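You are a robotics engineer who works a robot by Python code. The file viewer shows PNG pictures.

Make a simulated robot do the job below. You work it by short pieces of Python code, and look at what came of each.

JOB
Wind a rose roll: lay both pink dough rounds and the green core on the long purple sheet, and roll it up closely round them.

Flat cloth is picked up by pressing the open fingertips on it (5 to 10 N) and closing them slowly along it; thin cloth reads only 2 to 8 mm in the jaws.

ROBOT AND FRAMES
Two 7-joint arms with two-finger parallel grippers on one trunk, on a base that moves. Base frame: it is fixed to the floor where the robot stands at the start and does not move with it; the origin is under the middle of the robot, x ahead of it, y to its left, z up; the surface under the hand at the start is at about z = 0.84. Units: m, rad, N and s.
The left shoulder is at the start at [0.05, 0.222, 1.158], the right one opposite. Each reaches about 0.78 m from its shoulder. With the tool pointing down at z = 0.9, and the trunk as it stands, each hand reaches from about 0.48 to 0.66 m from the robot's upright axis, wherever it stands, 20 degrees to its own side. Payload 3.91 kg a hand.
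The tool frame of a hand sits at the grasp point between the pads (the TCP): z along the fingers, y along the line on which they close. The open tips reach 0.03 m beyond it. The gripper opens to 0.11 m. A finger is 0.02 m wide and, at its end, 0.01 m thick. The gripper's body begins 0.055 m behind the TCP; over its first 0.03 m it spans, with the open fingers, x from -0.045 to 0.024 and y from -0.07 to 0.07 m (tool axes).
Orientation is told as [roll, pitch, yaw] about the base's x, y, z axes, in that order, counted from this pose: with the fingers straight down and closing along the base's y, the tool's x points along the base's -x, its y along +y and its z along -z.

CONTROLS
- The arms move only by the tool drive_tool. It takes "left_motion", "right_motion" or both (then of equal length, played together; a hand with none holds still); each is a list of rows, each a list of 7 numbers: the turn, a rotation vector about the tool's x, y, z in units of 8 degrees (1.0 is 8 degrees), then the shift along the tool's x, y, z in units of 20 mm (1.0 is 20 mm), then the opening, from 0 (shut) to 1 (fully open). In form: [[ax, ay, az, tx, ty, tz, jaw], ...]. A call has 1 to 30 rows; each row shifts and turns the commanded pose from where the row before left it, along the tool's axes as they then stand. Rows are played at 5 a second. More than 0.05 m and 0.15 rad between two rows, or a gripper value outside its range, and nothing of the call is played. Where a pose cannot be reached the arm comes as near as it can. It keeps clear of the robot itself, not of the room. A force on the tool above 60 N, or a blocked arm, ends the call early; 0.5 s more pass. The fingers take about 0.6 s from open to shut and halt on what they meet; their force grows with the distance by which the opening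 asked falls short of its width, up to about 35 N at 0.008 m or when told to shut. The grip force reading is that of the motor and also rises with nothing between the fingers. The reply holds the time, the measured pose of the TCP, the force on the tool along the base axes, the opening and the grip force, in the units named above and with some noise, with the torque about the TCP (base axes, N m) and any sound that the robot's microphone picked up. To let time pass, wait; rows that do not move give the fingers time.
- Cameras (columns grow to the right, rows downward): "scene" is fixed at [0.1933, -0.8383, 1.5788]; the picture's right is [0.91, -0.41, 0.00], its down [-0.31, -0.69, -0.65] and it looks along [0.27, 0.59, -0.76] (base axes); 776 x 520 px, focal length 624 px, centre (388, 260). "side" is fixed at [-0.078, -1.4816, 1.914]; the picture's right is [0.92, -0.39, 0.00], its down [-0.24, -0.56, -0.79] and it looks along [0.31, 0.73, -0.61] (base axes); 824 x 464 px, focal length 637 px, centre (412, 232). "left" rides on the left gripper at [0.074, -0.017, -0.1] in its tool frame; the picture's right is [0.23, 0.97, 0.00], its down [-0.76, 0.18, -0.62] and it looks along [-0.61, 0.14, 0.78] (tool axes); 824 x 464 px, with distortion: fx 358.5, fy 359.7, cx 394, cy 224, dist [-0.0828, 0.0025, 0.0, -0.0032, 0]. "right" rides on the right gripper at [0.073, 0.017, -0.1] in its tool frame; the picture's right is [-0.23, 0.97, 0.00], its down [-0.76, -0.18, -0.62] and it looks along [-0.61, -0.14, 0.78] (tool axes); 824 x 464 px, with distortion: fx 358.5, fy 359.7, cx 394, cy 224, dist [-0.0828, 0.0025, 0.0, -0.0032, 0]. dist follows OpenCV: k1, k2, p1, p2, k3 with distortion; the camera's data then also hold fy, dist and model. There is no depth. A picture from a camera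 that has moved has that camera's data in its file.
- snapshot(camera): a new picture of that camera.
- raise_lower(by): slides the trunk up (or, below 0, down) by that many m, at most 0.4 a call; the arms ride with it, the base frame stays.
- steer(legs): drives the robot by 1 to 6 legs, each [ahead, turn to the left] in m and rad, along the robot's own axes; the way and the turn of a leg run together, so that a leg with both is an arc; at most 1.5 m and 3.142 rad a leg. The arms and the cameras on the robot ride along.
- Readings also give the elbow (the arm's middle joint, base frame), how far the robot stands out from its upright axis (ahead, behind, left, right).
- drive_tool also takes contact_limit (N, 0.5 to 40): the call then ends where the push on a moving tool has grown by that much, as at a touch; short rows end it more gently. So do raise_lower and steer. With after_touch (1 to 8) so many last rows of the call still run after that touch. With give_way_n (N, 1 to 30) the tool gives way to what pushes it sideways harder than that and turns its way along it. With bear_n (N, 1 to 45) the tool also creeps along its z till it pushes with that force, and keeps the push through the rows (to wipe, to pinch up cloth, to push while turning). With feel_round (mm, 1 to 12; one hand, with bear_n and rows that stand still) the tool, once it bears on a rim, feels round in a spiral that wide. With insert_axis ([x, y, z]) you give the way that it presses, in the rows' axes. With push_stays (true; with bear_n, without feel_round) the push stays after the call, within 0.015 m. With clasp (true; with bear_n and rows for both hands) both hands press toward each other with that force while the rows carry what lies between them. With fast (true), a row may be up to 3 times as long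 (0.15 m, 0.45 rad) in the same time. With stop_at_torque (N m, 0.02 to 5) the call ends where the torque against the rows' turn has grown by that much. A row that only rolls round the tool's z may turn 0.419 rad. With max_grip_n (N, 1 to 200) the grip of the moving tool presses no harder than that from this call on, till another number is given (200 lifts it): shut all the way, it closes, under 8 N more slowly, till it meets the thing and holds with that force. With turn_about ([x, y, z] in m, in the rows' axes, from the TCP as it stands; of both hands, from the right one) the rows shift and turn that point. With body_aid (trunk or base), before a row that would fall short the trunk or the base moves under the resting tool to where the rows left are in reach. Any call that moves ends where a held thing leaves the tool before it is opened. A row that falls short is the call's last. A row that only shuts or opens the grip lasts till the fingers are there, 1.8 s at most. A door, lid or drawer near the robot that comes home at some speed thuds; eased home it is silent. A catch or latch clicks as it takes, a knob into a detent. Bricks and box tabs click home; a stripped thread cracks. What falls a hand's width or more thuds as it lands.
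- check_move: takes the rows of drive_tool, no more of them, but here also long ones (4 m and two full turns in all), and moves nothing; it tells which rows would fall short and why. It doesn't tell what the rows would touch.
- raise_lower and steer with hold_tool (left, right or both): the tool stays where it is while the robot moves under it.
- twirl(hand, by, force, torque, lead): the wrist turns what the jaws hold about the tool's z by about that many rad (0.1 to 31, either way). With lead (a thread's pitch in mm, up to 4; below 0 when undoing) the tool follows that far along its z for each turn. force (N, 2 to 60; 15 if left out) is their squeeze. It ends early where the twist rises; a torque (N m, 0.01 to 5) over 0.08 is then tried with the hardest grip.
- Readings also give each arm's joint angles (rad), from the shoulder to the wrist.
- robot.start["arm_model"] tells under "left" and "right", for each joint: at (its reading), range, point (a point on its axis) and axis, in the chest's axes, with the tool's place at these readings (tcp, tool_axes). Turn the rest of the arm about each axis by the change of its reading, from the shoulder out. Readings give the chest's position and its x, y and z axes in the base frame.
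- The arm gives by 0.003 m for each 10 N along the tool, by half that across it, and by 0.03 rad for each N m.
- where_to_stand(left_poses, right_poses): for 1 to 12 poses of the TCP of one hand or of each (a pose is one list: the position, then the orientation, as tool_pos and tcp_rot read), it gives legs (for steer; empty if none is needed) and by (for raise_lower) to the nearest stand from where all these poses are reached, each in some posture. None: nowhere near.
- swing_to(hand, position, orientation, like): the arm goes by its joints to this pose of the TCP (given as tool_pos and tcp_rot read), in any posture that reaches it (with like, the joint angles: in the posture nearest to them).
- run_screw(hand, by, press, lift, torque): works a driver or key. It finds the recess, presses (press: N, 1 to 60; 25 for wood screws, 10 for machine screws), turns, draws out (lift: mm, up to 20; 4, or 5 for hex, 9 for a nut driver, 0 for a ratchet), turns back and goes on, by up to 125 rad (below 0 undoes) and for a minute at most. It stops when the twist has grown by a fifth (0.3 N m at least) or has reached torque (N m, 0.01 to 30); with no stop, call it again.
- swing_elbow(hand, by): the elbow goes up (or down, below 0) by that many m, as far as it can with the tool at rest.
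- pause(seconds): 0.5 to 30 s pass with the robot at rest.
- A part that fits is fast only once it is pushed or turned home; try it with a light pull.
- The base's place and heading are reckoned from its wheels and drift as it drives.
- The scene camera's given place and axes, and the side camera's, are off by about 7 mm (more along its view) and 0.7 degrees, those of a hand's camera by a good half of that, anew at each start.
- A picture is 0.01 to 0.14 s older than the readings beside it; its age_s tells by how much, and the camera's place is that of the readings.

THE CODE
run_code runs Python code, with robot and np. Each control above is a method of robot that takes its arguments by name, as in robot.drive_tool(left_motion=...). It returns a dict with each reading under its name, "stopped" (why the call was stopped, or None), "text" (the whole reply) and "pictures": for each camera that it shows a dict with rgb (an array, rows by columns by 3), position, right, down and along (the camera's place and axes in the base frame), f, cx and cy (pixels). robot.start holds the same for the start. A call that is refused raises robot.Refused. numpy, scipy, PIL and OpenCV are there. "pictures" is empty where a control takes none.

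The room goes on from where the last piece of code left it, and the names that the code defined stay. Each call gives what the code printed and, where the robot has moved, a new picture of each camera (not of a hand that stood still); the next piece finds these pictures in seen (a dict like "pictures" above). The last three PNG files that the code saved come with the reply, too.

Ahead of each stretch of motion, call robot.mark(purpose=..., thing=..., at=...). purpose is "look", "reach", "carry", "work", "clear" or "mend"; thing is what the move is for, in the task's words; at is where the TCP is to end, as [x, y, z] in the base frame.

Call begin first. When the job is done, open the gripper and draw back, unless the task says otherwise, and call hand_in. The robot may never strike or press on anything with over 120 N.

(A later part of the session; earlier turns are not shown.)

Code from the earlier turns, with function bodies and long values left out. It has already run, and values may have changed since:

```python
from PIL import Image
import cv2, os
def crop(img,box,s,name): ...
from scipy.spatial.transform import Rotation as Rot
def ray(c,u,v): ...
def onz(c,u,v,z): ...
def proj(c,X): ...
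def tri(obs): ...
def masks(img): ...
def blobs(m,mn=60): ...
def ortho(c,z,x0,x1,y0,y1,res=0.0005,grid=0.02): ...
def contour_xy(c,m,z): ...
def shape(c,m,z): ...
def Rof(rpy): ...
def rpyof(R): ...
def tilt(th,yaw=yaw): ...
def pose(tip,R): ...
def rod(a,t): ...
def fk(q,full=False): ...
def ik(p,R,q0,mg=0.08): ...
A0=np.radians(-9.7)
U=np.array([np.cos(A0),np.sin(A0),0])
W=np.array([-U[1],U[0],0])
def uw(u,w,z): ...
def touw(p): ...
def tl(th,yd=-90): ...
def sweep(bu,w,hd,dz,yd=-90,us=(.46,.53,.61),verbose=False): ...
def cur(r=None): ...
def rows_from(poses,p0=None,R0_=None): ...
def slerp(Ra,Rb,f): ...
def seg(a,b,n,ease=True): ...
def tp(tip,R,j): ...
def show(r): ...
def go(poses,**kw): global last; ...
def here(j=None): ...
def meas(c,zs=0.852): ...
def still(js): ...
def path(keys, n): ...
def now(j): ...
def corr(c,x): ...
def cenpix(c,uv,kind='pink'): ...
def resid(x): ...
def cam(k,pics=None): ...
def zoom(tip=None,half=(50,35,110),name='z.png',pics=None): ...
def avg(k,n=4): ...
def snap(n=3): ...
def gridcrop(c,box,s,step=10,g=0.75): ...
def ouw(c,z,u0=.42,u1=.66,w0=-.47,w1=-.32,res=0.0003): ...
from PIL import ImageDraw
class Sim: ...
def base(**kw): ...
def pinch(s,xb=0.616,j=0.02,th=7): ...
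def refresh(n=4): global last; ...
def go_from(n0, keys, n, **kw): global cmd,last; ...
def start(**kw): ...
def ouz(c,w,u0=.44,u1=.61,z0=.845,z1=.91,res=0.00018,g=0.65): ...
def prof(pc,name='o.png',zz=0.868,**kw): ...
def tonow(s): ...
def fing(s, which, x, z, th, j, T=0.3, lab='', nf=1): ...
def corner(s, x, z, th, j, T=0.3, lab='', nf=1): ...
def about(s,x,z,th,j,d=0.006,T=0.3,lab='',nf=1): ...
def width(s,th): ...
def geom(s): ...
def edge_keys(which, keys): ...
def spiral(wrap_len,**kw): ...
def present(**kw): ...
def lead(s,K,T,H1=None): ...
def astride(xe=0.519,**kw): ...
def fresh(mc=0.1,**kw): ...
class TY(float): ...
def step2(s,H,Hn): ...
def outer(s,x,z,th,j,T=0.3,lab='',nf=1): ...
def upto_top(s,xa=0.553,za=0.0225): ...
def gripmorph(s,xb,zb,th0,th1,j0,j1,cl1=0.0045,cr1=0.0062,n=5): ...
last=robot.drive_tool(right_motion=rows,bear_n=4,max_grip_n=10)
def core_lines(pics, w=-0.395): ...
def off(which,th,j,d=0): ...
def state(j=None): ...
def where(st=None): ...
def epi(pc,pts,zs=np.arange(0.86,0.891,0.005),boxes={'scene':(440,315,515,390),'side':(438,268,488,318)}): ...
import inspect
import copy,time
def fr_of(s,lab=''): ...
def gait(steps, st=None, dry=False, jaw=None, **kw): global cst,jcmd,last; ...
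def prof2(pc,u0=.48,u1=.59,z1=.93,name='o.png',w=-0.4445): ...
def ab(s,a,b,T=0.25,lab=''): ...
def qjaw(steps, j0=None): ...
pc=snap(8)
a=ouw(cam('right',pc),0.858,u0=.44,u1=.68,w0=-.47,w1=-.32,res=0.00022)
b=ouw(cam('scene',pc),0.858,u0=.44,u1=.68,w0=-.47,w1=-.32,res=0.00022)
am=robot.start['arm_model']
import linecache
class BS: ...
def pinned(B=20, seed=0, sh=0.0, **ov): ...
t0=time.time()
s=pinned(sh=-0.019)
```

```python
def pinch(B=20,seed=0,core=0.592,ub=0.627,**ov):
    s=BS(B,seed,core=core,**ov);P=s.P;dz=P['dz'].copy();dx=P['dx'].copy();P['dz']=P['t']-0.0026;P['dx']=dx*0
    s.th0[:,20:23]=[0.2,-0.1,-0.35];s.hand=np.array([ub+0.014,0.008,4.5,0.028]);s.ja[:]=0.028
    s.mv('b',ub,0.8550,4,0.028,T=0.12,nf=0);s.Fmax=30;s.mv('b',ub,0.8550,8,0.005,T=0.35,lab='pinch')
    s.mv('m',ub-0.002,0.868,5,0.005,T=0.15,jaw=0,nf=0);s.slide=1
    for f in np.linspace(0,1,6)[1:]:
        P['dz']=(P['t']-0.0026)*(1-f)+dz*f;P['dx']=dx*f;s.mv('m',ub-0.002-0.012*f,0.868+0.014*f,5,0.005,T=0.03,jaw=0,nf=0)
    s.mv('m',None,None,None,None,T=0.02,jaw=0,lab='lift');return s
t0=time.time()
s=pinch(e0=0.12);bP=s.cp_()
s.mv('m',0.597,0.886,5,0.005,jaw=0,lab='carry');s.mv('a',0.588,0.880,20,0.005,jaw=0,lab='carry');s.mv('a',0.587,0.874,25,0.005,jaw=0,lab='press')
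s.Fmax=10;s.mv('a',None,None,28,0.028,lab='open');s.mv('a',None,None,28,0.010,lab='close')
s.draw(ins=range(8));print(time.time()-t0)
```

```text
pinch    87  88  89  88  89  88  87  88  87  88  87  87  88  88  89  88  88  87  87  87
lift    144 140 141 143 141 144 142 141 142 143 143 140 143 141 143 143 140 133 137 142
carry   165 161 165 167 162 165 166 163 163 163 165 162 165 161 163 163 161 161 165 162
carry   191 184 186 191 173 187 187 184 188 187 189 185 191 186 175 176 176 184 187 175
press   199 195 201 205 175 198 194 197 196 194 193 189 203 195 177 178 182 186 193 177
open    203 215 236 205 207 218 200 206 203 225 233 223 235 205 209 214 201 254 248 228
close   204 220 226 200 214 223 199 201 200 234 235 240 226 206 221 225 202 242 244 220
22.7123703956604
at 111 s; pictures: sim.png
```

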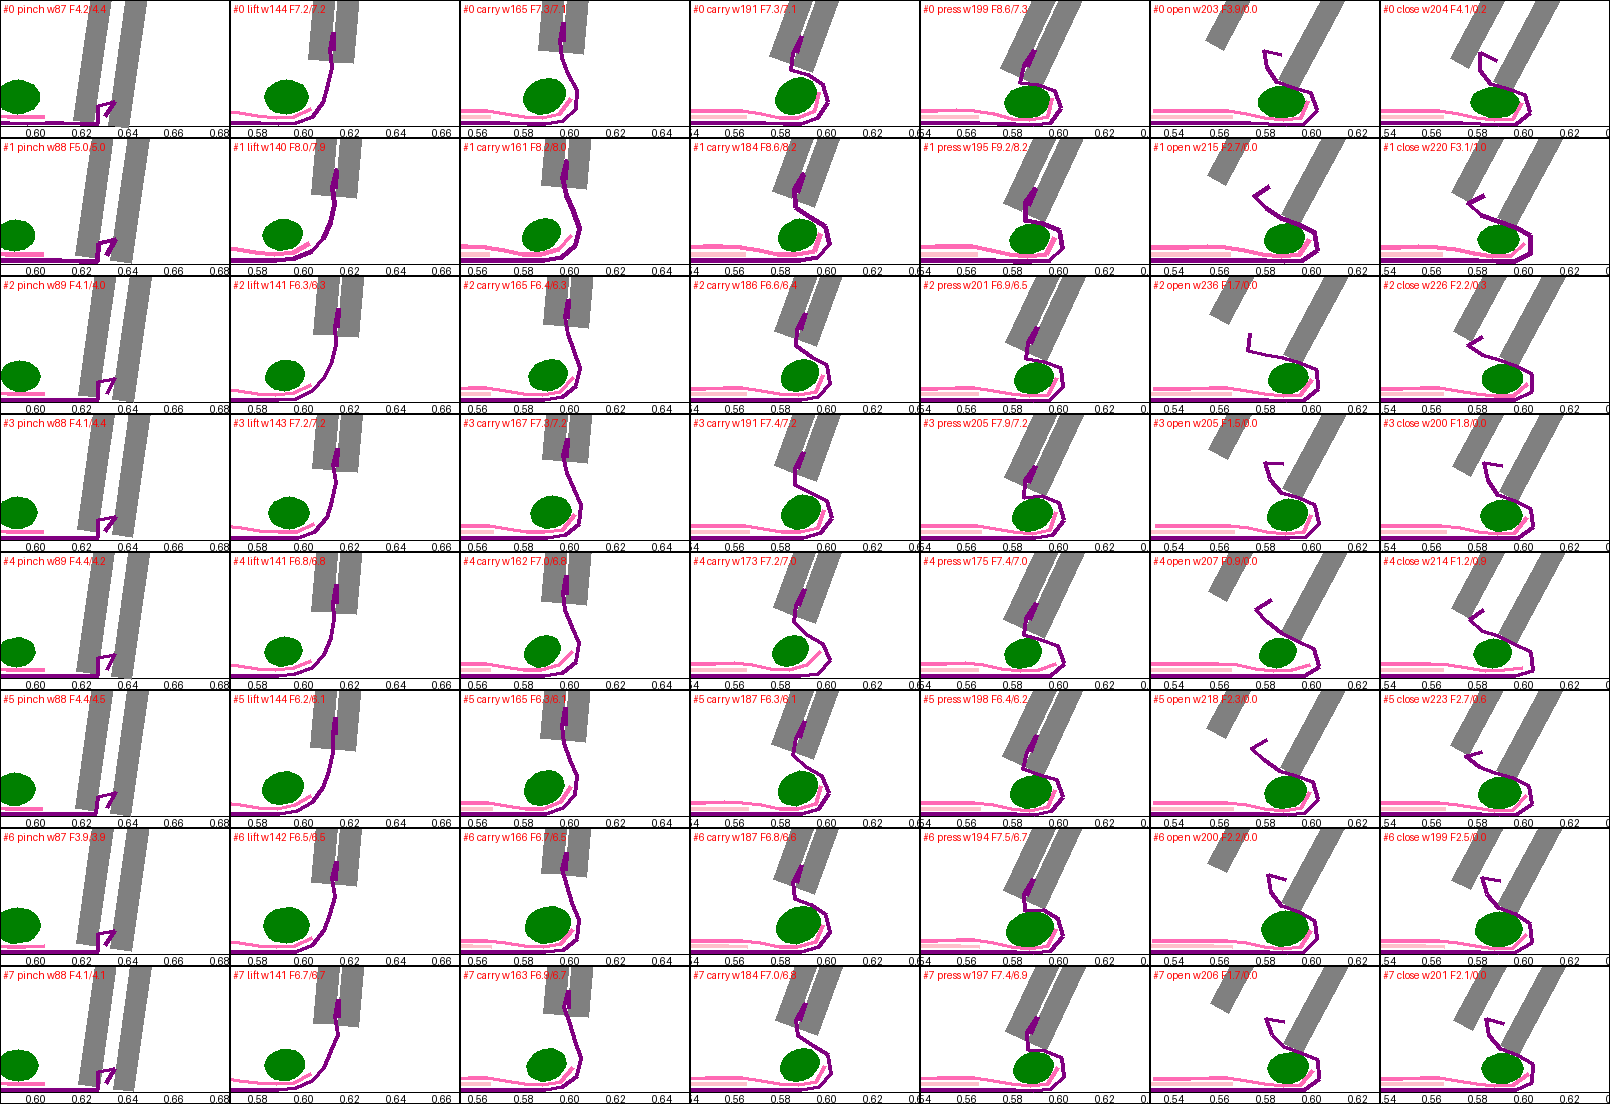

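```python
import re
src=inspect.getsource(pinned).replace("s.c=s.c.real+0.001","s.th0[:,20:23]=[0,-0.35,-0.55];s.P['thy']=s.P['thy']+0.4;s.c=s.c.real+0.001").replace("P=s.P\n","P=s.P;P['dz']*=0.7\n");exec(src)
t0=time.time()
s=pinned(sh=-0.019,seed=1)
s.mv('b',0.5418,0.862,11,0.0255);s.mv('b',0.5423,0.8618,14,0.0178,lab='grip');bG=s.cp_();s.frames=s.frames[-1:]
s.mv('m',0.548,0.892,-2,None,d=0.008,jaw=0.0178,T=0.3,nf=0);s.mv('m',0.5465,0.895,-60,None,d=0.008,jaw=0.0178,T=0.35,lab='turn')
s.mv('B',0.535,0.8646,-60,None,jaw=0.0178,lab='set');bS=s.cp_()
s.mv('B',0.533,0.861,-25,None,jaw=0.0178,lab='x1')
s.mv('a',0.548,0.874,-18,0.030,lab='x2')
s.mv('a',0.540,0.875,-10,0.040,lab='x3')
s.mv('a',0.538,0.875,20,0.030,lab='x4')
s.draw(ins=range(10));print(time.time()-t0)
for k,v in s.P.items(): print(k,np.round(v[:10],4))
```

```text
pin     282 279 279 278 277 275 280 283 279 275 277 281 278 279 282 279 278 274 281 280
grip    294 280 285 288 286 279 293 298 289 286 279 291 292 289 295 281 289 278 283 286
turn    384 341 386 371 378 370 383 386 376 373 372 378 382 380 382 375 378 369 371 378
set     387 343 380 373 379 372 386 388 380 380 386 383 385 381 386 381 384 370 379 383
x1      368 310 357 349 375 343 380 361 353 356 377 372 362 354 378 378 360 339 357 376
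x2      363 283 354 330 361 347 371 376 338 341 379 359 362 361 373 377 361 311 358 357
x3      394 274 307 282 342 325 389 406 284 345 399 387 333 343 397 397 283 314 388 304
x4      400 245 273 236 347 330 394 409 267 352 404 392 251 348 401 401 219 318 394 261
24.97046446800232
c [0.0174 0.0202 0.0226 0.022  0.0192 0.0204 0.0208 0.0222 0.0216 0.0178]
t [0.0025 0.003  0.0026 0.0026 0.0022 0.0025 0.0029 0.0027 0.0023 0.0023]
mu [0.745 0.415 0.985 0.625 0.775 0.565 0.895 0.925 0.505 0.595]
muf [0.7925 1.0025 1.2125 0.7225 1.1075 1.0725 1.1775 0.8975 0.6875 0.8275]
mub [0.7875 0.4375 0.7625 0.5375 0.5625 0.6625 0.8375 0.6125 0.7125 0.4875]
r0 [0.0085 0.0076 0.0081 0.0073 0.0087 0.0078 0.0083 0.0081 0.0089 0.0072]
mc [0.067 0.055 0.047 0.073 0.057 0.079 0.071 0.045 0.061 0.049]
Y [0.0658 0.1152 0.0703 0.0522 0.1108 0.1198 0.0972 0.1243 0.0838 0.1333]
e0 [0.2188 0.2312 0.3188 0.3312 0.3062 0.2438 0.3562 0.1687 0.2062 0.2937]
dx [ 0.0003 -0.0007  0.0007 -0.0005 -0.0008 -0.0009 -0.0011  0.0004 -0.001  -0.0001]
dz [-0.0007  0.0005  0.0008 -0.0008 -0.0003  0.001  -0.0001 -0.0006  0.0002 -0.0005]
thy [1.5625 1.7375 1.3525 1.5275 1.6325 1.8075 1.9475 1.8775 1.9125 1.4225]
at 111 s; pictures: sim.png
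```

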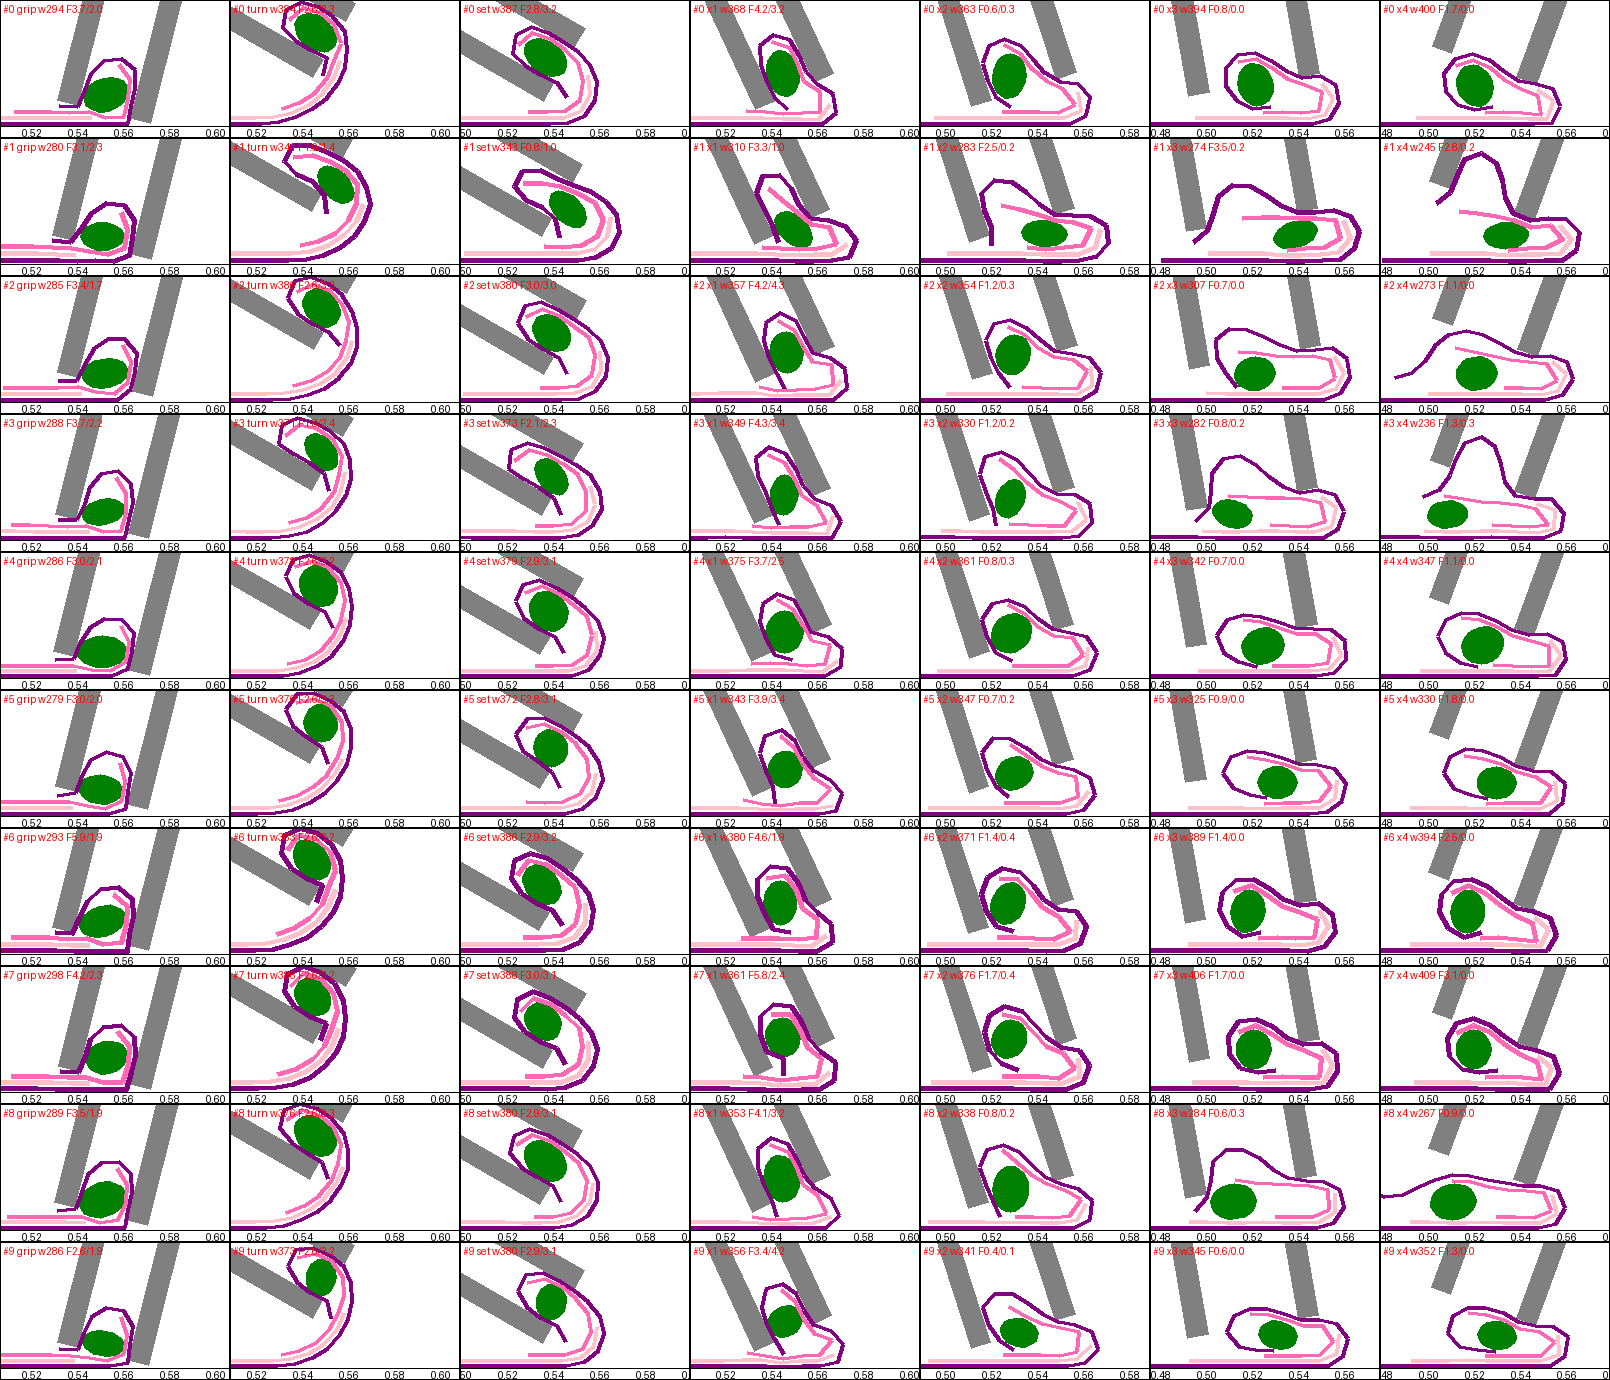

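```python
def pinned(B=20,seed=0,sh=0.0,ex=0.0,**ov):
    # flap pinned by the front finger; ex: the fold lies that much nearer, the end is twice that longer
    o=sh+0.019-ex;s=BS(B,seed,core=0.555+o,sh=sh,**ov);P=s.P;P['dz']*=0.7;P['thy']=P['thy']+0.4
    for b in range(B):
        t=P['t'][b]
        for k,ix in enumerate(s.idx):
            dd=(0,t*1.05,t*(1.05 if ex<0.004 else 1.6))[k];z0=t/2+k*t;zt=0.0265-dd;R=(zt-z0)/2;uc=0.5715+o-dd-R
            pl=[(0.40,z0),(uc,z0)]+[(uc+R*np.sin(a),z0+R-R*np.cos(a)) for a in np.linspace(0,np.pi,12)[1:]]+[(0.551+o,zt-.001),(0.545+o,0.019-dd),(0.541+o,3.5*t+.0005),(0.532+o,3.5*t),(0.48+o,3.5*t+.006)]
            pl=np.array(pl)@[1,1j];cs=np.r_[0,np.cumsum(np.abs(np.diff(pl)))];q=s.x[b,ix].real-0.40;s.x[b,ix]=np.interp(q,cs,pl.real)+1j*np.interp(q,cs,pl.imag)
    s.th0[:,20:23]=[0,-0.3,-0.5];s.c=s.c.real+0.001+1j*(3*P['t']+P['r0']*np.exp(-P['e0']));s.hand=np.array([0.5645+o,0.013,3.8,0.0455]);s.ja[:]=0.0455
    s.mv('b',0.5418+o,0.8628,3.8,0.0455,T=0.1,nf=0);s.mv('b',None,None,None,None,T=0.1,lab='pin');return s
t0=time.time()
s=pinned(sh=-0.011,ex=0.008,seed=1)
s.mv('b',0.5418,0.862,11,0.0255);s.mv('b',0.5423,0.8618,14,0.0178,lab='grip');bG=s.cp_();s.frames=s.frames[-1:]
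s.mv('m',0.540,0.903,-2,None,d=0.008,jaw=0.0178,T=0.3,nf=0);s.mv('m',0.535,0.905,-68,None,d=0.008,jaw=0.0178,T=0.35,lab='turn')
s.mv('B',0.518,0.876,-65,None,jaw=0.0178,lab='set')
s.mv('B',0.505,0.863,-55,None,jaw=0.0178,lab='set');bS=s.cp_()
s.mv('a',0.521,0.879,-35,0.024,lab='x1')
s.mv('a',0.520,0.874,-15,0.038,lab='x2')
s.mv('a',0.520,0.874,20,0.030,lab='x4')
s.draw(ins=range(10));print(time.time()-t0)
```

```text
pin     290 287 286 287 285 277 291 294 285 279 285 285 289 284 287 286 285 278 287 286
grip    300 295 286 293 291 281 295 298 295 284 287 294 296 286 299 289 298 283 288 292
turn    392 385 392 387 389 382 388 391 387 385 386 389 390 386 386 388 391 387 386 390
set     395 385 392 385 393 381 384 395 387 388 391 393 394 389 390 394 395 389 391 393
set     396 391 390 390 392 370 391 395 386 388 395 393 395 383 392 395 393 386 391 393
x1      396 397 393 397 393 351 394 396 389 392 395 395 397 387 393 396 394 392 393 395
x2      414 369 380 380 380 292 385 382 370 402 378 385 386 371 407 382 415 382 379 381
x4      408  71 251 254 233 244 366 272 243 402 222 373 369 249 403 223 415 383 254 238
35.05462455749512
at 111 s; pictures: sim.png
```

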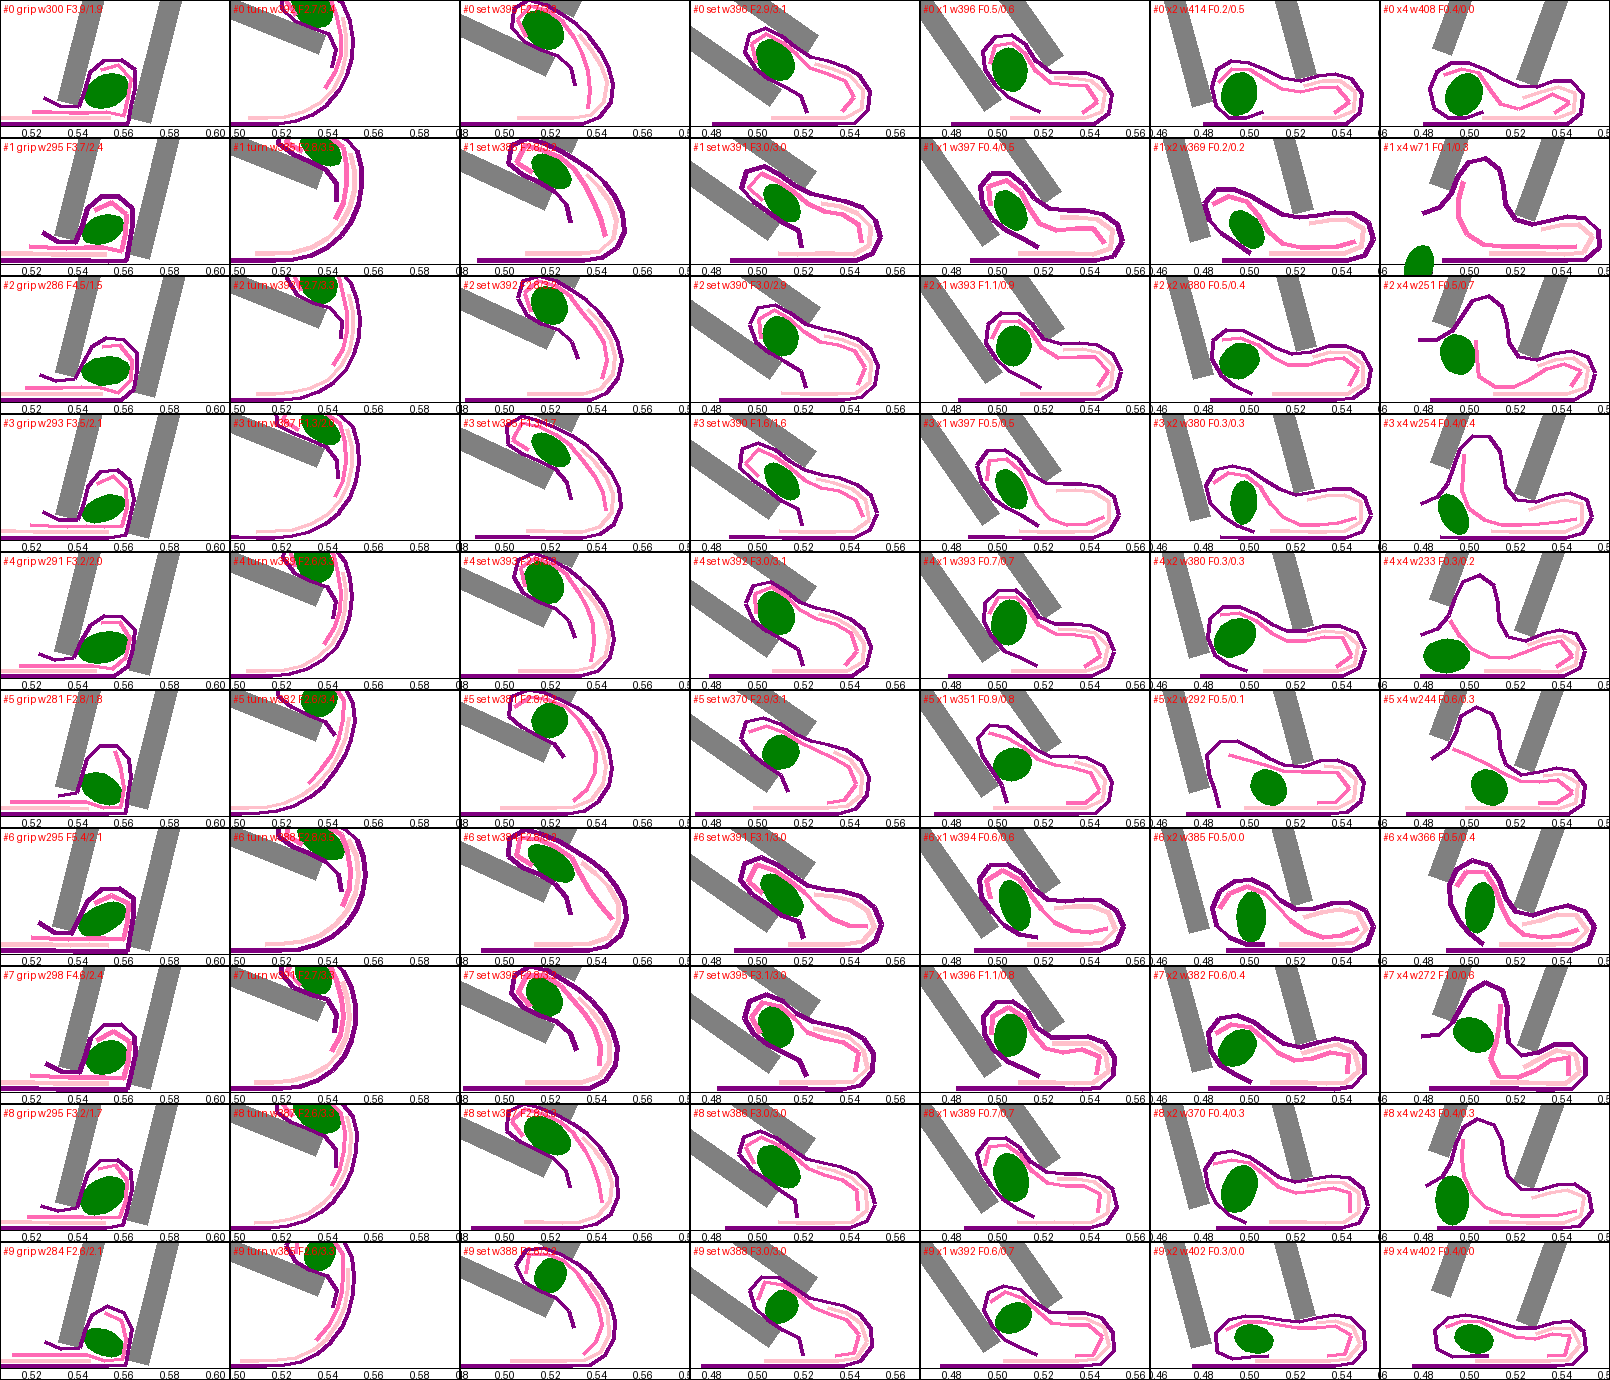

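```python
from scipy.optimize import least_squares
AM={h:{k:np.array(v,float) for k,v in am[h].items()} for h in am}
def fk(h,q,all_=False):
    m=AM[h];R=np.eye(3);p=np.zeros(3);js=[]
    for i in range(7):
        js.append(p+R@m['point'][i]);ax=m['axis'][i]/np.linalg.norm(m['axis'][i]);Ri=cv2.Rodrigues(ax*(q[i]-m['at'][i]))[0];p=p+R@(m['point'][i]-Ri@m['point'][i]);R=R@Ri
    return (p+R@m['tcp'],R@m['tool_axes'].T)+((np.array(js),) if all_ else ())
def chest(r=None):
    r=r or last;return np.array(r['chest position']),np.array(r['chest axes']).T
for h in ('left','right'):
    c,C=chest();p,R=fk(h,last[h+'_joint angles']);print(h,(c+C@p).round(4),last[h+'_tool_pos'],np.abs(C@R-Rof(last[h+'_tcp_rot'])).max().round(3))
def ik(h,p,R,ch,q0,mg=0.06):
    c,C=ch;pl=C.T@(p-c);Rl=C.T@R;rg=AM[h]['range']
    def f(q):
        a,b=fk(h,q);return np.r_[(a-pl)*5,cv2.Rodrigues(Rl.T@b)[0].ravel(),0.004*(q-q0)]
    o=least_squares(f,np.clip(q0,rg[:,0]+mg+1e-6,rg[:,1]-mg-1e-6),bounds=(rg[:,0]+mg,rg[:,1]-mg),max_nfev=60);return o.x,np.linalg.norm(o.fun[:6])
def hR(th,lam,yd): return rod(W,np.radians(th))@rod(U,-np.radians(lam))@Rof([0,0,A0+np.radians(yd)])
print('lean +30 tool z in uwz',touw(hR(0,30,-90)[:,2]).round(2),'tool x',touw(hR(0,30,-90)[:,0]).round(2))
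def chs(psi,dz=0,xy=(0.0559,0.0034)): return np.array([*xy,1.158+dz]),Rot.from_euler('z',psi).as_matrix()
def shw(h,tip,R,ch):
    c,C=ch;return np.linalg.norm(tip-0.22*R[:,2]-(c+C@AM[h]['point'][1]))
for W0,Ur in ((-0.395,0.54),(-0.30,0.54),(-0.20,0.54)):
  for psi in (0.09,-0.17,-0.35,-0.5,-0.7):
    ch=chs(psi,-0.05)
    print(W0,psi,'R',[round(shw('right',uw(Ur,W0-0.005,0.862),hR(t,-10,-90),ch),3) for t in (-50,0,20)],'L35',[round(shw('left',uw(Ur,W0+0.022,0.865),hR(t,35,-90),ch),3) for t in (-40,-15,0,15)],'L55',[round(shw('left',uw(Ur,W0+0.022,0.865),hR(t,55,-90),ch),3) for t in (-15,0,15)])
```

```text
left [ 0.4566 -0.0367  1.1142] [0.4556, -0.0359, 1.1142] 0.002
right [ 0.4513 -0.4768  0.9083] [0.4514, -0.4764, 0.908] 0.001
lean +30 tool z in uwz [ 0.   -0.5  -0.87] tool x [-0.    0.87 -0.5 ]
-0.395 0.09 R [np.float64(0.345), np.float64(0.455), np.float64(0.52)] L35 [np.float64(0.626), np.float64(0.665), np.float64(0.697), np.float64(0.731)] L55 [np.float64(0.644), np.float64(0.667), np.float64(0.693)]
-0.395 -0.17 R [np.float64(0.369), np.float64(0.493), np.float64(0.56)] L35 [np.float64(0.588), np.float64(0.623), np.float64(0.652), np.float64(0.685)] L55 [np.float64(0.6), np.float64(0.621), np.float64(0.645)]
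-0.395 -0.35 R [np.float64(0.397), np.float64(0.527), np.float64(0.595)] L35 [np.float64(0.557), np.float64(0.589), np.float64(0.617), np.float64(0.649)] L55 [np.float64(0.565), np.float64(0.586), np.float64(0.609)]
-0.395 -0.5 R [np.float64(0.425), np.float64(0.558), np.float64(0.628)] L35 [np.float64(0.528), np.float64(0.559), np.float64(0.586), np.float64(0.617)] L55 [np.float64(0.534), np.float64(0.554), np.float64(0.577)]
-0.395 -0.7 R [np.float64(0.466), np.float64(0.603), np.float64(0.672)] L35 [np.float64(0.488), np.float64(0.516), np.float64(0.542), np.float64(0.573)] L55 [np.float64(0.491), np.float64(0.511), np.float64(0.533)]
-0.3 0.09 R [np.float64(0.285), np.float64(0.411), np.float64(0.482)] L35 [np.float64(0.555), np.float64(0.599), np.float64(0.634), np.float64(0.672)] L55 [np.float64(0.585), np.float64(0.61), np.float64(0.638)]
-0.3 -0.17 R [np.float64(0.319), np.float64(0.457), np.float64(0.529)] L35 [np.float64(0.512), np.float64(0.553), np.float64(0.586), np.float64(0.622)] L55 [np.float64(0.536), np.float64(0.56), np.float64(0.587)]
-0.3 -0.35 R [np.float64(0.352), np.float64(0.494), np.float64(0.567)] L35 [np.float64(0.479), np.float64(0.517), np.float64(0.549), np.float64(0.584)] L55 [np.float64(0.499), np.float64(0.523), np.float64(0.549)]
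-0.3 -0.5 R [np.float64(0.383), np.float64(0.527), np.float64(0.6)] L35 [np.float64(0.45), np.float64(0.485), np.float64(0.516), np.float64(0.551)] L55 [np.float64(0.467), np.float64(0.49), np.float64(0.516)]
-0.3 -0.7 R [np.float64(0.427), np.float64(0.573), np.float64(0.645)] L35 [np.float64(0.408), np.float64(0.441), np.float64(0.471), np.float64(0.506)] L55 [np.float64(0.424), np.float64(0.446), np.float64(0.472)]
-0.2 0.09 R [np.float64(0.245), np.float64(0.385), np.float64(0.459)] L35 [np.float64(0.489), np.float64(0.539), np.float64(0.577), np.float64(0.618)] L55 [np.float64(0.533), np.float64(0.561), np.float64(0.591)]
-0.2 -0.17 R [np.float64(0.292), np.float64(0.438), np.float64(0.513)] L35 [np.float64(0.442), np.float64(0.488), np.float64(0.525), np.float64(0.565)] L55 [np.float64(0.481), np.float64(0.507), np.float64(0.536)]
-0.2 -0.35 R [np.float64(0.329), np.float64(0.478), np.float64(0.553)] L35 [np.float64(0.406), np.float64(0.45), np.float64(0.486), np.float64(0.526)] L55 [np.float64(0.442), np.float64(0.468), np.float64(0.497)]
-0.2 -0.5 R [np.float64(0.362), np.float64(0.512), np.float64(0.587)] L35 [np.float64(0.375), np.float64(0.417), np.float64(0.452), np.float64(0.492)] L55 [np.float64(0.409), np.float64(0.435), np.float64(0.464)]
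-0.2 -0.7 R [np.float64(0.405), np.float64(0.557), np.float64(0.632)] L35 [np.float64(0.332), np.float64(0.372), np.float64(0.408), np.float64(0.447)] L55 [np.float64(0.366), np.float64(0.392), np.float64(0.421)]
at 111 s; pictures: none, as the robot has not moved
```

```python
class B2(BS):
    def two(s):
        s.hs=np.array([s.hand,[0.55,0.09,0,0.04]]);s.j2=np.array([s.ja,np.full(s.B,0.04)]);s.jc=s.hs[:,3].copy();s.F=np.zeros((4,s.B),complex);s.pl=None;s.sd=np.zeros((5,s.B*s.NP));s.k=0
        g=np.random.default_rng(5);s.of=np.array([s.P['dx']+1j*s.P['dz'],g.permutation(s.P['dx'])+1j*g.permutation(s.P['dz'])]);s.frames=[];return s
    def lists(s,pts,fc,ey):
        B,N,M=s.B,s.N,s.M;x=s.x
        if s.pl is not None:
            s.sp[:]=0;s.sp[s.pl[0]]=s.pst;s.sd[:]=0
            for q in range(5): s.sd[q][s.cp[q]]=s.cst[q]
        a=x[:,s.seg[:,0]];d=x[:,s.seg[:,1]]-a;r=x[:,:,None]-a[:,None];f=np.clip((r/d[:,None]).real,0,1);ds=np.abs(r-f*d[:,None])
        b,i,m=np.nonzero((ds<s.P['t'][:,None,None]+0.0015)&s.ok[None]);fl=(b*N+i)*M+m
        s.pl=(fl,b*N+i,b*N+s.seg[m,0],b*N+s.seg[m,1],s.P['t'][b],s.P['mu'][b]);s.pst=s.sp[fl];s.pix=np.concatenate(s.pl[1:4]);s.cp=[]
        for q in range(4):
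            l=(pts-fc[q][:,None])*ey[q//2].conjugate();s.cp.append(np.flatnonzero((np.abs(l.real)<0.0075)&(l.imag>-0.003)&(l.imag<0.08)))
        s.cp.append(np.flatnonzero(np.abs(pts-s.c[:,None])<(s.P['r0']*np.exp(np.abs(s.e))+0.0035)[:,None]))
        s.cb=[c//s.NP for c in s.cp];s.cst=[s.sd[q][s.cp[q]] for q in range(5)]
    def step(s,H,Hn,jc):
        dt=s.dt;P=s.P;x,v=s.x,s.v;B=s.B
        bc=lambda i,f,n:np.bincount(i,f.real,n)+1j*np.bincount(i,f.imag,n)
        d=x@s.ET;dv=v@s.ET;l=np.abs(d);u=d/l;q=dv*u.conj();om=q.imag/l
        th=np.angle(u[:,s.hin[:,1]]*u[:,s.hin[:,0]].conj());s.th0=np.clip(s.th0,th-P['thy'][:,None],th+P['thy'][:,None])
        Mo=s.kb*(th-s.th0+0.004*(om@s.Hm.T));F=-(u*(4e4*(l-s.L)+4*q.real+1j*(Mo@s.Hm)/l))@s.E-1j*s.wg-3*s.m*v
        EY=np.exp(-1j*np.radians(H[:,2]));O=(H[:,0]+1j*H[:,1])[:,None]+s.of;fc=[O[h]+sg*(s.j2[h]/2+0.0045)*EY[h] for h in(0,1) for sg in(1,-1)]
        pts=x@s.DmT
        if s.k%25==0: s.lists(pts,fc,EY)
        s.k+=1;pf=pts.ravel();pv=(v@s.DmT).ravel();xf=x.ravel();vf=v.ravel()
        _,i,a,b,t,mu=s.pl;xa=xf[a];dd=xf[b]-xa;r=xf[i]-xa;f=np.clip((r/dd).real,0,1);r=r-f*dd;ds=np.abs(r)+1e-9
        ff,s.pst=s.con(t-ds,r/ds,vf[i]-vf[a]*(1-f)-vf[b]*f,s.pst,mu,6000.)
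        F+=bc(s.pix,np.concatenate([ff,-ff*(1-f),-ff*f]),B*s.N).reshape(B,-1)
        ff,s.sb=s.con(P['t'][:,None]/2-x.imag,np.complex128(1j),v,s.sb,P['mub'][:,None],15000.);F+=ff;Fp=np.zeros(B*s.NP,complex)
        for h in (0,1):
            ey=EY[h];o=O[h];vo=((Hn[h,0]-H[h,0])+1j*(Hn[h,1]-H[h,1]))/dt;wh=-np.radians(Hn[h,2]-H[h,2])/dt
            Fs=((s.F[2*h]-s.F[2*h+1])*ey.conjugate()).real/2;jd=np.clip((Fs-np.clip(14700*(s.j2[h]-jc[h]),-60,s.Fmax))/100,-.18,.18)
            for q,sg in ((2*h,1),(2*h+1,-1)):
                ix=s.cp[q];b=s.cb[q]
                if len(ix)==0: s.F[q]=0;continue
                lo=(pf[ix]-fc[q][b])*ey.conjugate();qa=np.abs(lo.real)-0.0033;qb=0.0012-lo.imag;pa=np.maximum(qa,0);pb=np.maximum(qb,0);oo=np.hypot(pa,pb)+1e-12;ins=oo<1e-9
                n=(np.where(ins,qa>qb,pa/oo)*np.sign(lo.real)-1j*np.where(ins,qa<=qb,pb/oo))*ey
                ff,s.cst[q]=s.con(P['t'][b]/2+0.0012-oo-np.minimum(np.maximum(qa,qb),0),n,pv[ix]-vo-1j*wh*(pf[ix]-o[b])-sg*jd[b]/2*ey,s.cst[q],P['muf'][b],5000.)
                Fp[ix]+=ff;s.F[q]=-bc(b,ff,B)
            s.j2[h]=np.maximum(s.j2[h]+dt*jd,0)
        ix=s.cp[4];b=s.cb[4];ea=np.abs(s.e)+1e-9;ch=(np.cosh(ea)/P['r0'])[b];sh=(np.sinh(ea)/ea*s.e/P['r0'])[b]
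        r=pf[ix]-s.c[b];y=ch*r-sh*r.conj();gq=ch*y-sh*y.conj();rho=np.abs(y);ga=np.abs(gq)
        ff,s.cst[4]=s.con(P['t'][b]/2-(rho-1)*rho/ga,gq/ga,pv[ix]-s.cv[b]-1j*s.cw[b]*r,s.cst[4],P['mu'][b],4000.);Fp[ix]+=ff
        Fc=-bc(b,ff,B)-9.81j*P['mc']-3*P['mc']*s.cv;Tq=-np.bincount(b,(r.conj()*ff).imag,B);Dp=-bc(b,ff*r,B)*0.88
        s.cv+=dt*Fc/P['mc'];s.cw+=dt*(Tq/(P['mc']*0.008**2)-5*s.cw);s.c+=dt*s.cv;ro=np.exp(2j*s.cw*dt)
        sg_=2.0*(s.e-s.ep);s.e=(s.e+dt*(Dp-sg_)/0.04)*ro;z=sg_-0.4*(s.ep-s.eb);za=np.abs(z)+1e-12;s.ep=(s.ep+z/za*np.maximum(za-P['Y'],0)*dt/0.1)*ro;s.eb*=ro
        F+=Fp.reshape(B,-1)@s.Dm;s.v=v+dt*F/s.m;s.x=x+dt*s.v
    def mv(s,h,w,u,z,th,j,T=0.2,lab='',d=0,jaw=None,nf=1):
        H=s.hs.copy();H0=H[h];a=np.r_[H0[:2]+off(w,H0[2],H0[3],d),H0[2],H0[3]];b=np.array([q if q is not None else p for p,q in zip(a,(u,None if z is None else z-0.853,th,j))]);n=int(T/s.dt)
        for i in range(1,n+1):
            f=i/n;f=0.5*f+0.5*f*f*(3-2*f);v=a+(b-a)*f;Hn=H.copy();Hn[h]=np.r_[v[:2]-off(w,v[2],v[3],d),v[2],v[3]]
            if jaw is not None: s.jc[h]=jaw
            elif j is not None: s.jc[h]=v[3]
            s.step(H,Hn,s.jc);H=Hn
        s.hs=H
        if lab and nf: s.frames.append((s.x.copy(),s.c.copy(),s.e.copy(),H.copy(),s.j2.copy(),s.wind(),np.abs(s.F)*0.3,lab))
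        if lab: print(f'{lab:6s}',' '.join(f'{w:3.0f}' for w in s.wind()),'j',s.j2.mean(1).round(4),'c',np.round(np.median(s.c.real),4),np.round(np.median(s.c.imag)+.853,4))
    def put(s,h,u,z,th,j,d=0):
        s.hs[h]=np.r_[np.array([u,z-0.853])-off('m',th,j,d),th,j];s.j2[h]=j;s.jc[h]=j
    def draw(s,ins=(0,1,2,3),name='sim.png',fr=None,span=0.09,Wd=200):
        fr=fr or s.frames;k=Wd/span;Hd=int(0.068*k);im=Image.new('RGB',(Wd*len(fr),Hd*len(ins)),'white');P=s.P
        for r,b in enumerate(ins):
          for n,(x,c,e,H,ja,wd,F,lab) in enumerate(fr):
            t=Image.new('RGB',(Wd,Hd),'white');d=ImageDraw.Draw(t);x0=np.median(c.real)-span*0.55;Q=lambda p:((p.real-x0)*k,Hd-12-p.imag*k);d.line([Q(0j),Q(1+0j)],fill='black')
            for g in np.arange(.4,.7,.02): d.text((Q(g+0j)[0]-10,Hd-11),f'{g:.2f}',fill='black')
            for h,col in ((1,'lightblue'),(0,'gray')):
                ey=np.exp(-1j*np.radians(H[h,2]));o=H[h,0]+1j*H[h,1]+s.of[h,b]
                for sg in(1,-1): d.polygon([Q(o+ey*(sg*(ja[h,b]/2+p)+1j*q)) for p,q in((0,0),(.009,0),(.009,.08),(0,.08))],fill=col)
            y=np.exp(1j*np.arange(24)*np.pi/12);ea=abs(e[b])+1e-9;d.polygon([Q(p) for p in c[b]+P['r0'][b]*(np.cosh(ea)*y+np.sinh(ea)/ea*e[b]*y.conj())],fill='green')
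            for ix,col in zip(s.idx,('purple','pink','hotpink')): d.line([Q(p) for p in x[b,ix]],fill=col,width=int(P['t'][b]*k*0.9),joint='curve')
            d.text((3,3),f'#{b} {lab} w{wd[b]:.0f}',fill='red');d.rectangle([0,0,Wd-1,Hd-1],outline='black');im.paste(t,(Wd*n,Hd*r))
        im.save(name)
def hand_over(s,h,u,z,th,d,lab,jo=0.046):
    # hand h takes the roll at (u,z); the other lets go and is put away
    s.put(h,u,z,th,jo,d);s.mv(h,'m',None,None,None,None,jaw=0.012,T=0.3)
    s.mv(1-h,'m',None,None,None,None,jaw=float(s.j2[1-h].mean()+0.008),T=0.06);s.put(1-h,u,1.0,0,0.04);s.mv(h,'m',None,None,None,None,T=0.08,lab=lab)
t0=time.time()
s=pinned(sh=-0.019,seed=1)
s.mv('b',0.5418,0.862,11,0.0255);s.mv('b',0.5423,0.8618,14,0.0178);s.__class__=B2;s.two();s.Fmax=8.;s.jc[0]=0.012;b2G=s.cp_()
s.mv(0,'m',0.551,0.882,0,None,d=0.008,T=0.15);s.mv(0,'m',0.551,0.886,-50,None,d=0.008,T=0.25,lab='t1')
hand_over(s,1,0.551,0.886,20,0.006,'h1')
s.mv(1,'m',0.551,0.884,-50,None,d=0.006,T=0.3,lab='t2')
hand_over(s,0,0.551,0.884,20,0.006,'h2')
s.mv(0,'m',0.551,0.885,-50,None,d=0.006,T=0.3,lab='t3')
hand_over(s,1,0.551,0.885,20,0.006,'h3')
s.mv(1,'m',0.551,0.886,-50,None,d=0.006,T=0.3,lab='t4');b24=s.cp_()
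s.draw(ins=range(8));print(time.time()-t0)
```

```text
pin     282 279 279 277 277 276 280 283 279 275 277 281 278 279 282 279 278 275 281 279
t1     371 342 362 361 361 351 372 374 366 360 349 366 370 377 360 360 368 360 358 365 j [0.0203 0.04  ] c 0.5517 0.8841
h1     365 366 364 370 363 354 359 365 346 360 378 330 366 364 352 360 360 358 361 359 j [0.04   0.0219] c 0.5494 0.8828
t2     443 399 447 337 441 433 446 448 323 424 345 325 361 419 324 442 365 408 440 442 j [0.04   0.0184] c 0.554 0.8805
h2     443 395 453 335 427 396 402 442 265 408 352 291 392 388 287 436 389 410 435 442 j [0.0294 0.04  ] c 0.548 0.8751
t3     541 297 548 296 522 443 478 539 220 361 315 302 328 343 267 531 356 368 531 531 j [0.0189 0.04  ] c 0.5521 0.8712
h3     486 307 477 286 478 433 413 494 234 407 289 283 283 301 238 514 283 378 518 477 j [0.04   0.0261] c 0.5422 0.8704
t4     461 319 566 281 564 428 415 589 183 361 290 229 278 285 205 604 236 319 605 564 j [0.04   0.0161] c 0.5517 0.8668
59.153937101364136
at 111 s; pictures: sim.png
```

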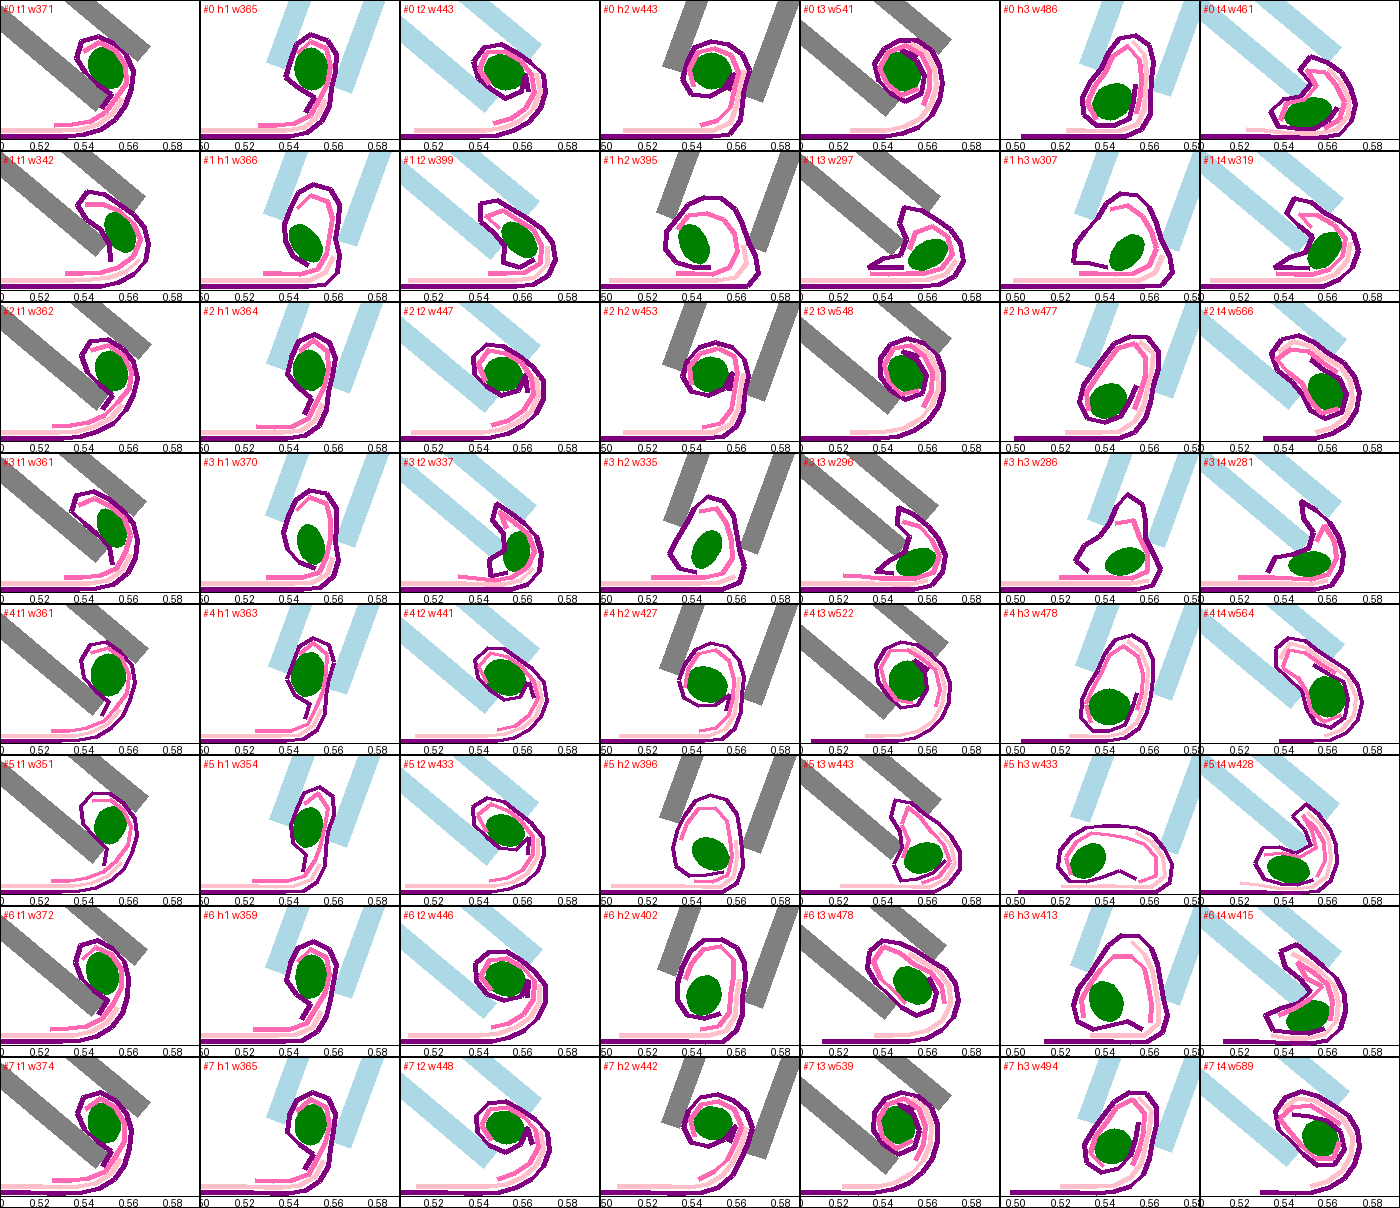

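```python
def hand_over(s,h,u,z,th,d,lab,jo=0.046):
    if not hasattr(s,'of0'): s.of0=s.of.copy()
    s.of[h]=s.of0[h]+(s.c-(u+1j*(z-0.853)))*0.8
    s.put(h,u,z,th,jo,d);s.mv(h,'m',None,None,None,None,jaw=0.012,T=0.3)
    s.mv(1-h,'m',None,None,None,None,jaw=float(s.j2[1-h].mean()+0.008),T=0.06);s.put(1-h,u,1.0,0,0.04);s.mv(h,'m',None,None,None,None,T=0.08,lab=lab)
def turn(s,h,u,z,th,d,lab,n=10,T=0.3):
    H=s.hs[h];a=np.r_[H[:2]+off('m',H[2],H[3],d)+[0,0.853],H[2]];o=s.of[h].copy()
    for i in range(1,n+1):
        f=i/n;v=a+(np.array([u,z,th])-a)*f;s.of[h]=o+(s.of0[h]-o)*f;s.mv(h,'m',*v,None,d=d,T=T/n,lab=lab if i==n else '')
t0=time.time()
s=b2G.cp_()
s.mv(0,'m',0.551,0.883,0,None,d=0.008,T=0.15);s.mv(0,'m',0.551,0.888,-50,None,d=0.008,T=0.25,lab='t1')
for k in range(1,5):
    hand_over(s,k%2,0.551,0.888,15,0.012,f'h{k}');turn(s,k%2,0.551,0.888+0.0005*k,-50,0.012,f't{k+1}')
b25=s.cp_();s.draw(ins=range(8));print(time.time()-t0)
```

```text
t1     371 340 378 361 373 357 371 374 366 373 342 365 369 376 360 360 367 359 358 366 j [0.0203 0.04  ] c 0.5517 0.8861
h1     363 358 365 382 363 348 363 363 355 356 349 319 363 359 318 359 361 314 357 361 j [0.04   0.0217] c 0.5495 0.8845
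t2     421 401 416 370 411 394 438 435 375 402 399 373 405 406 377 432 410 357 431 436 j [0.04   0.0194] c 0.5531 0.8848
h2     419 399 401 397 385 399 371 433 378 408 389 366 391 371 375 427 368 362 432 432 j [0.0292 0.04  ] c 0.5509 0.8838
t3     503 457 484 406 464 327 462 519 367 425 475 435 389 418 446 515 408 417 520 519 j [0.0235 0.04  ] c 0.5578 0.8822
h3     501 453 446 417 469 320 459 508 371 458 473 426 380 452 421 510 403 414 515 505 j [0.04   0.0298] c 0.5518 0.8817
t4     583 531 502 466 525 353 550 592 378 530 552 505 400 541 513 593 454 480 600 579 j [0.04   0.0243] c 0.5546 0.8845
h4     563 494 497 457 491 373 499 502 377 515 507 488 391 526 495 504 457 493 510 504 j [0.0316 0.04  ] c 0.5496 0.8751
t5     633 568 561 551 569 364 552 572 377 591 570 549 414 584 559 569 551 581 578 561 j [0.0247 0.04  ] c 0.5613 0.8801
65.72780466079712
at 111 s; pictures: sim.png
```

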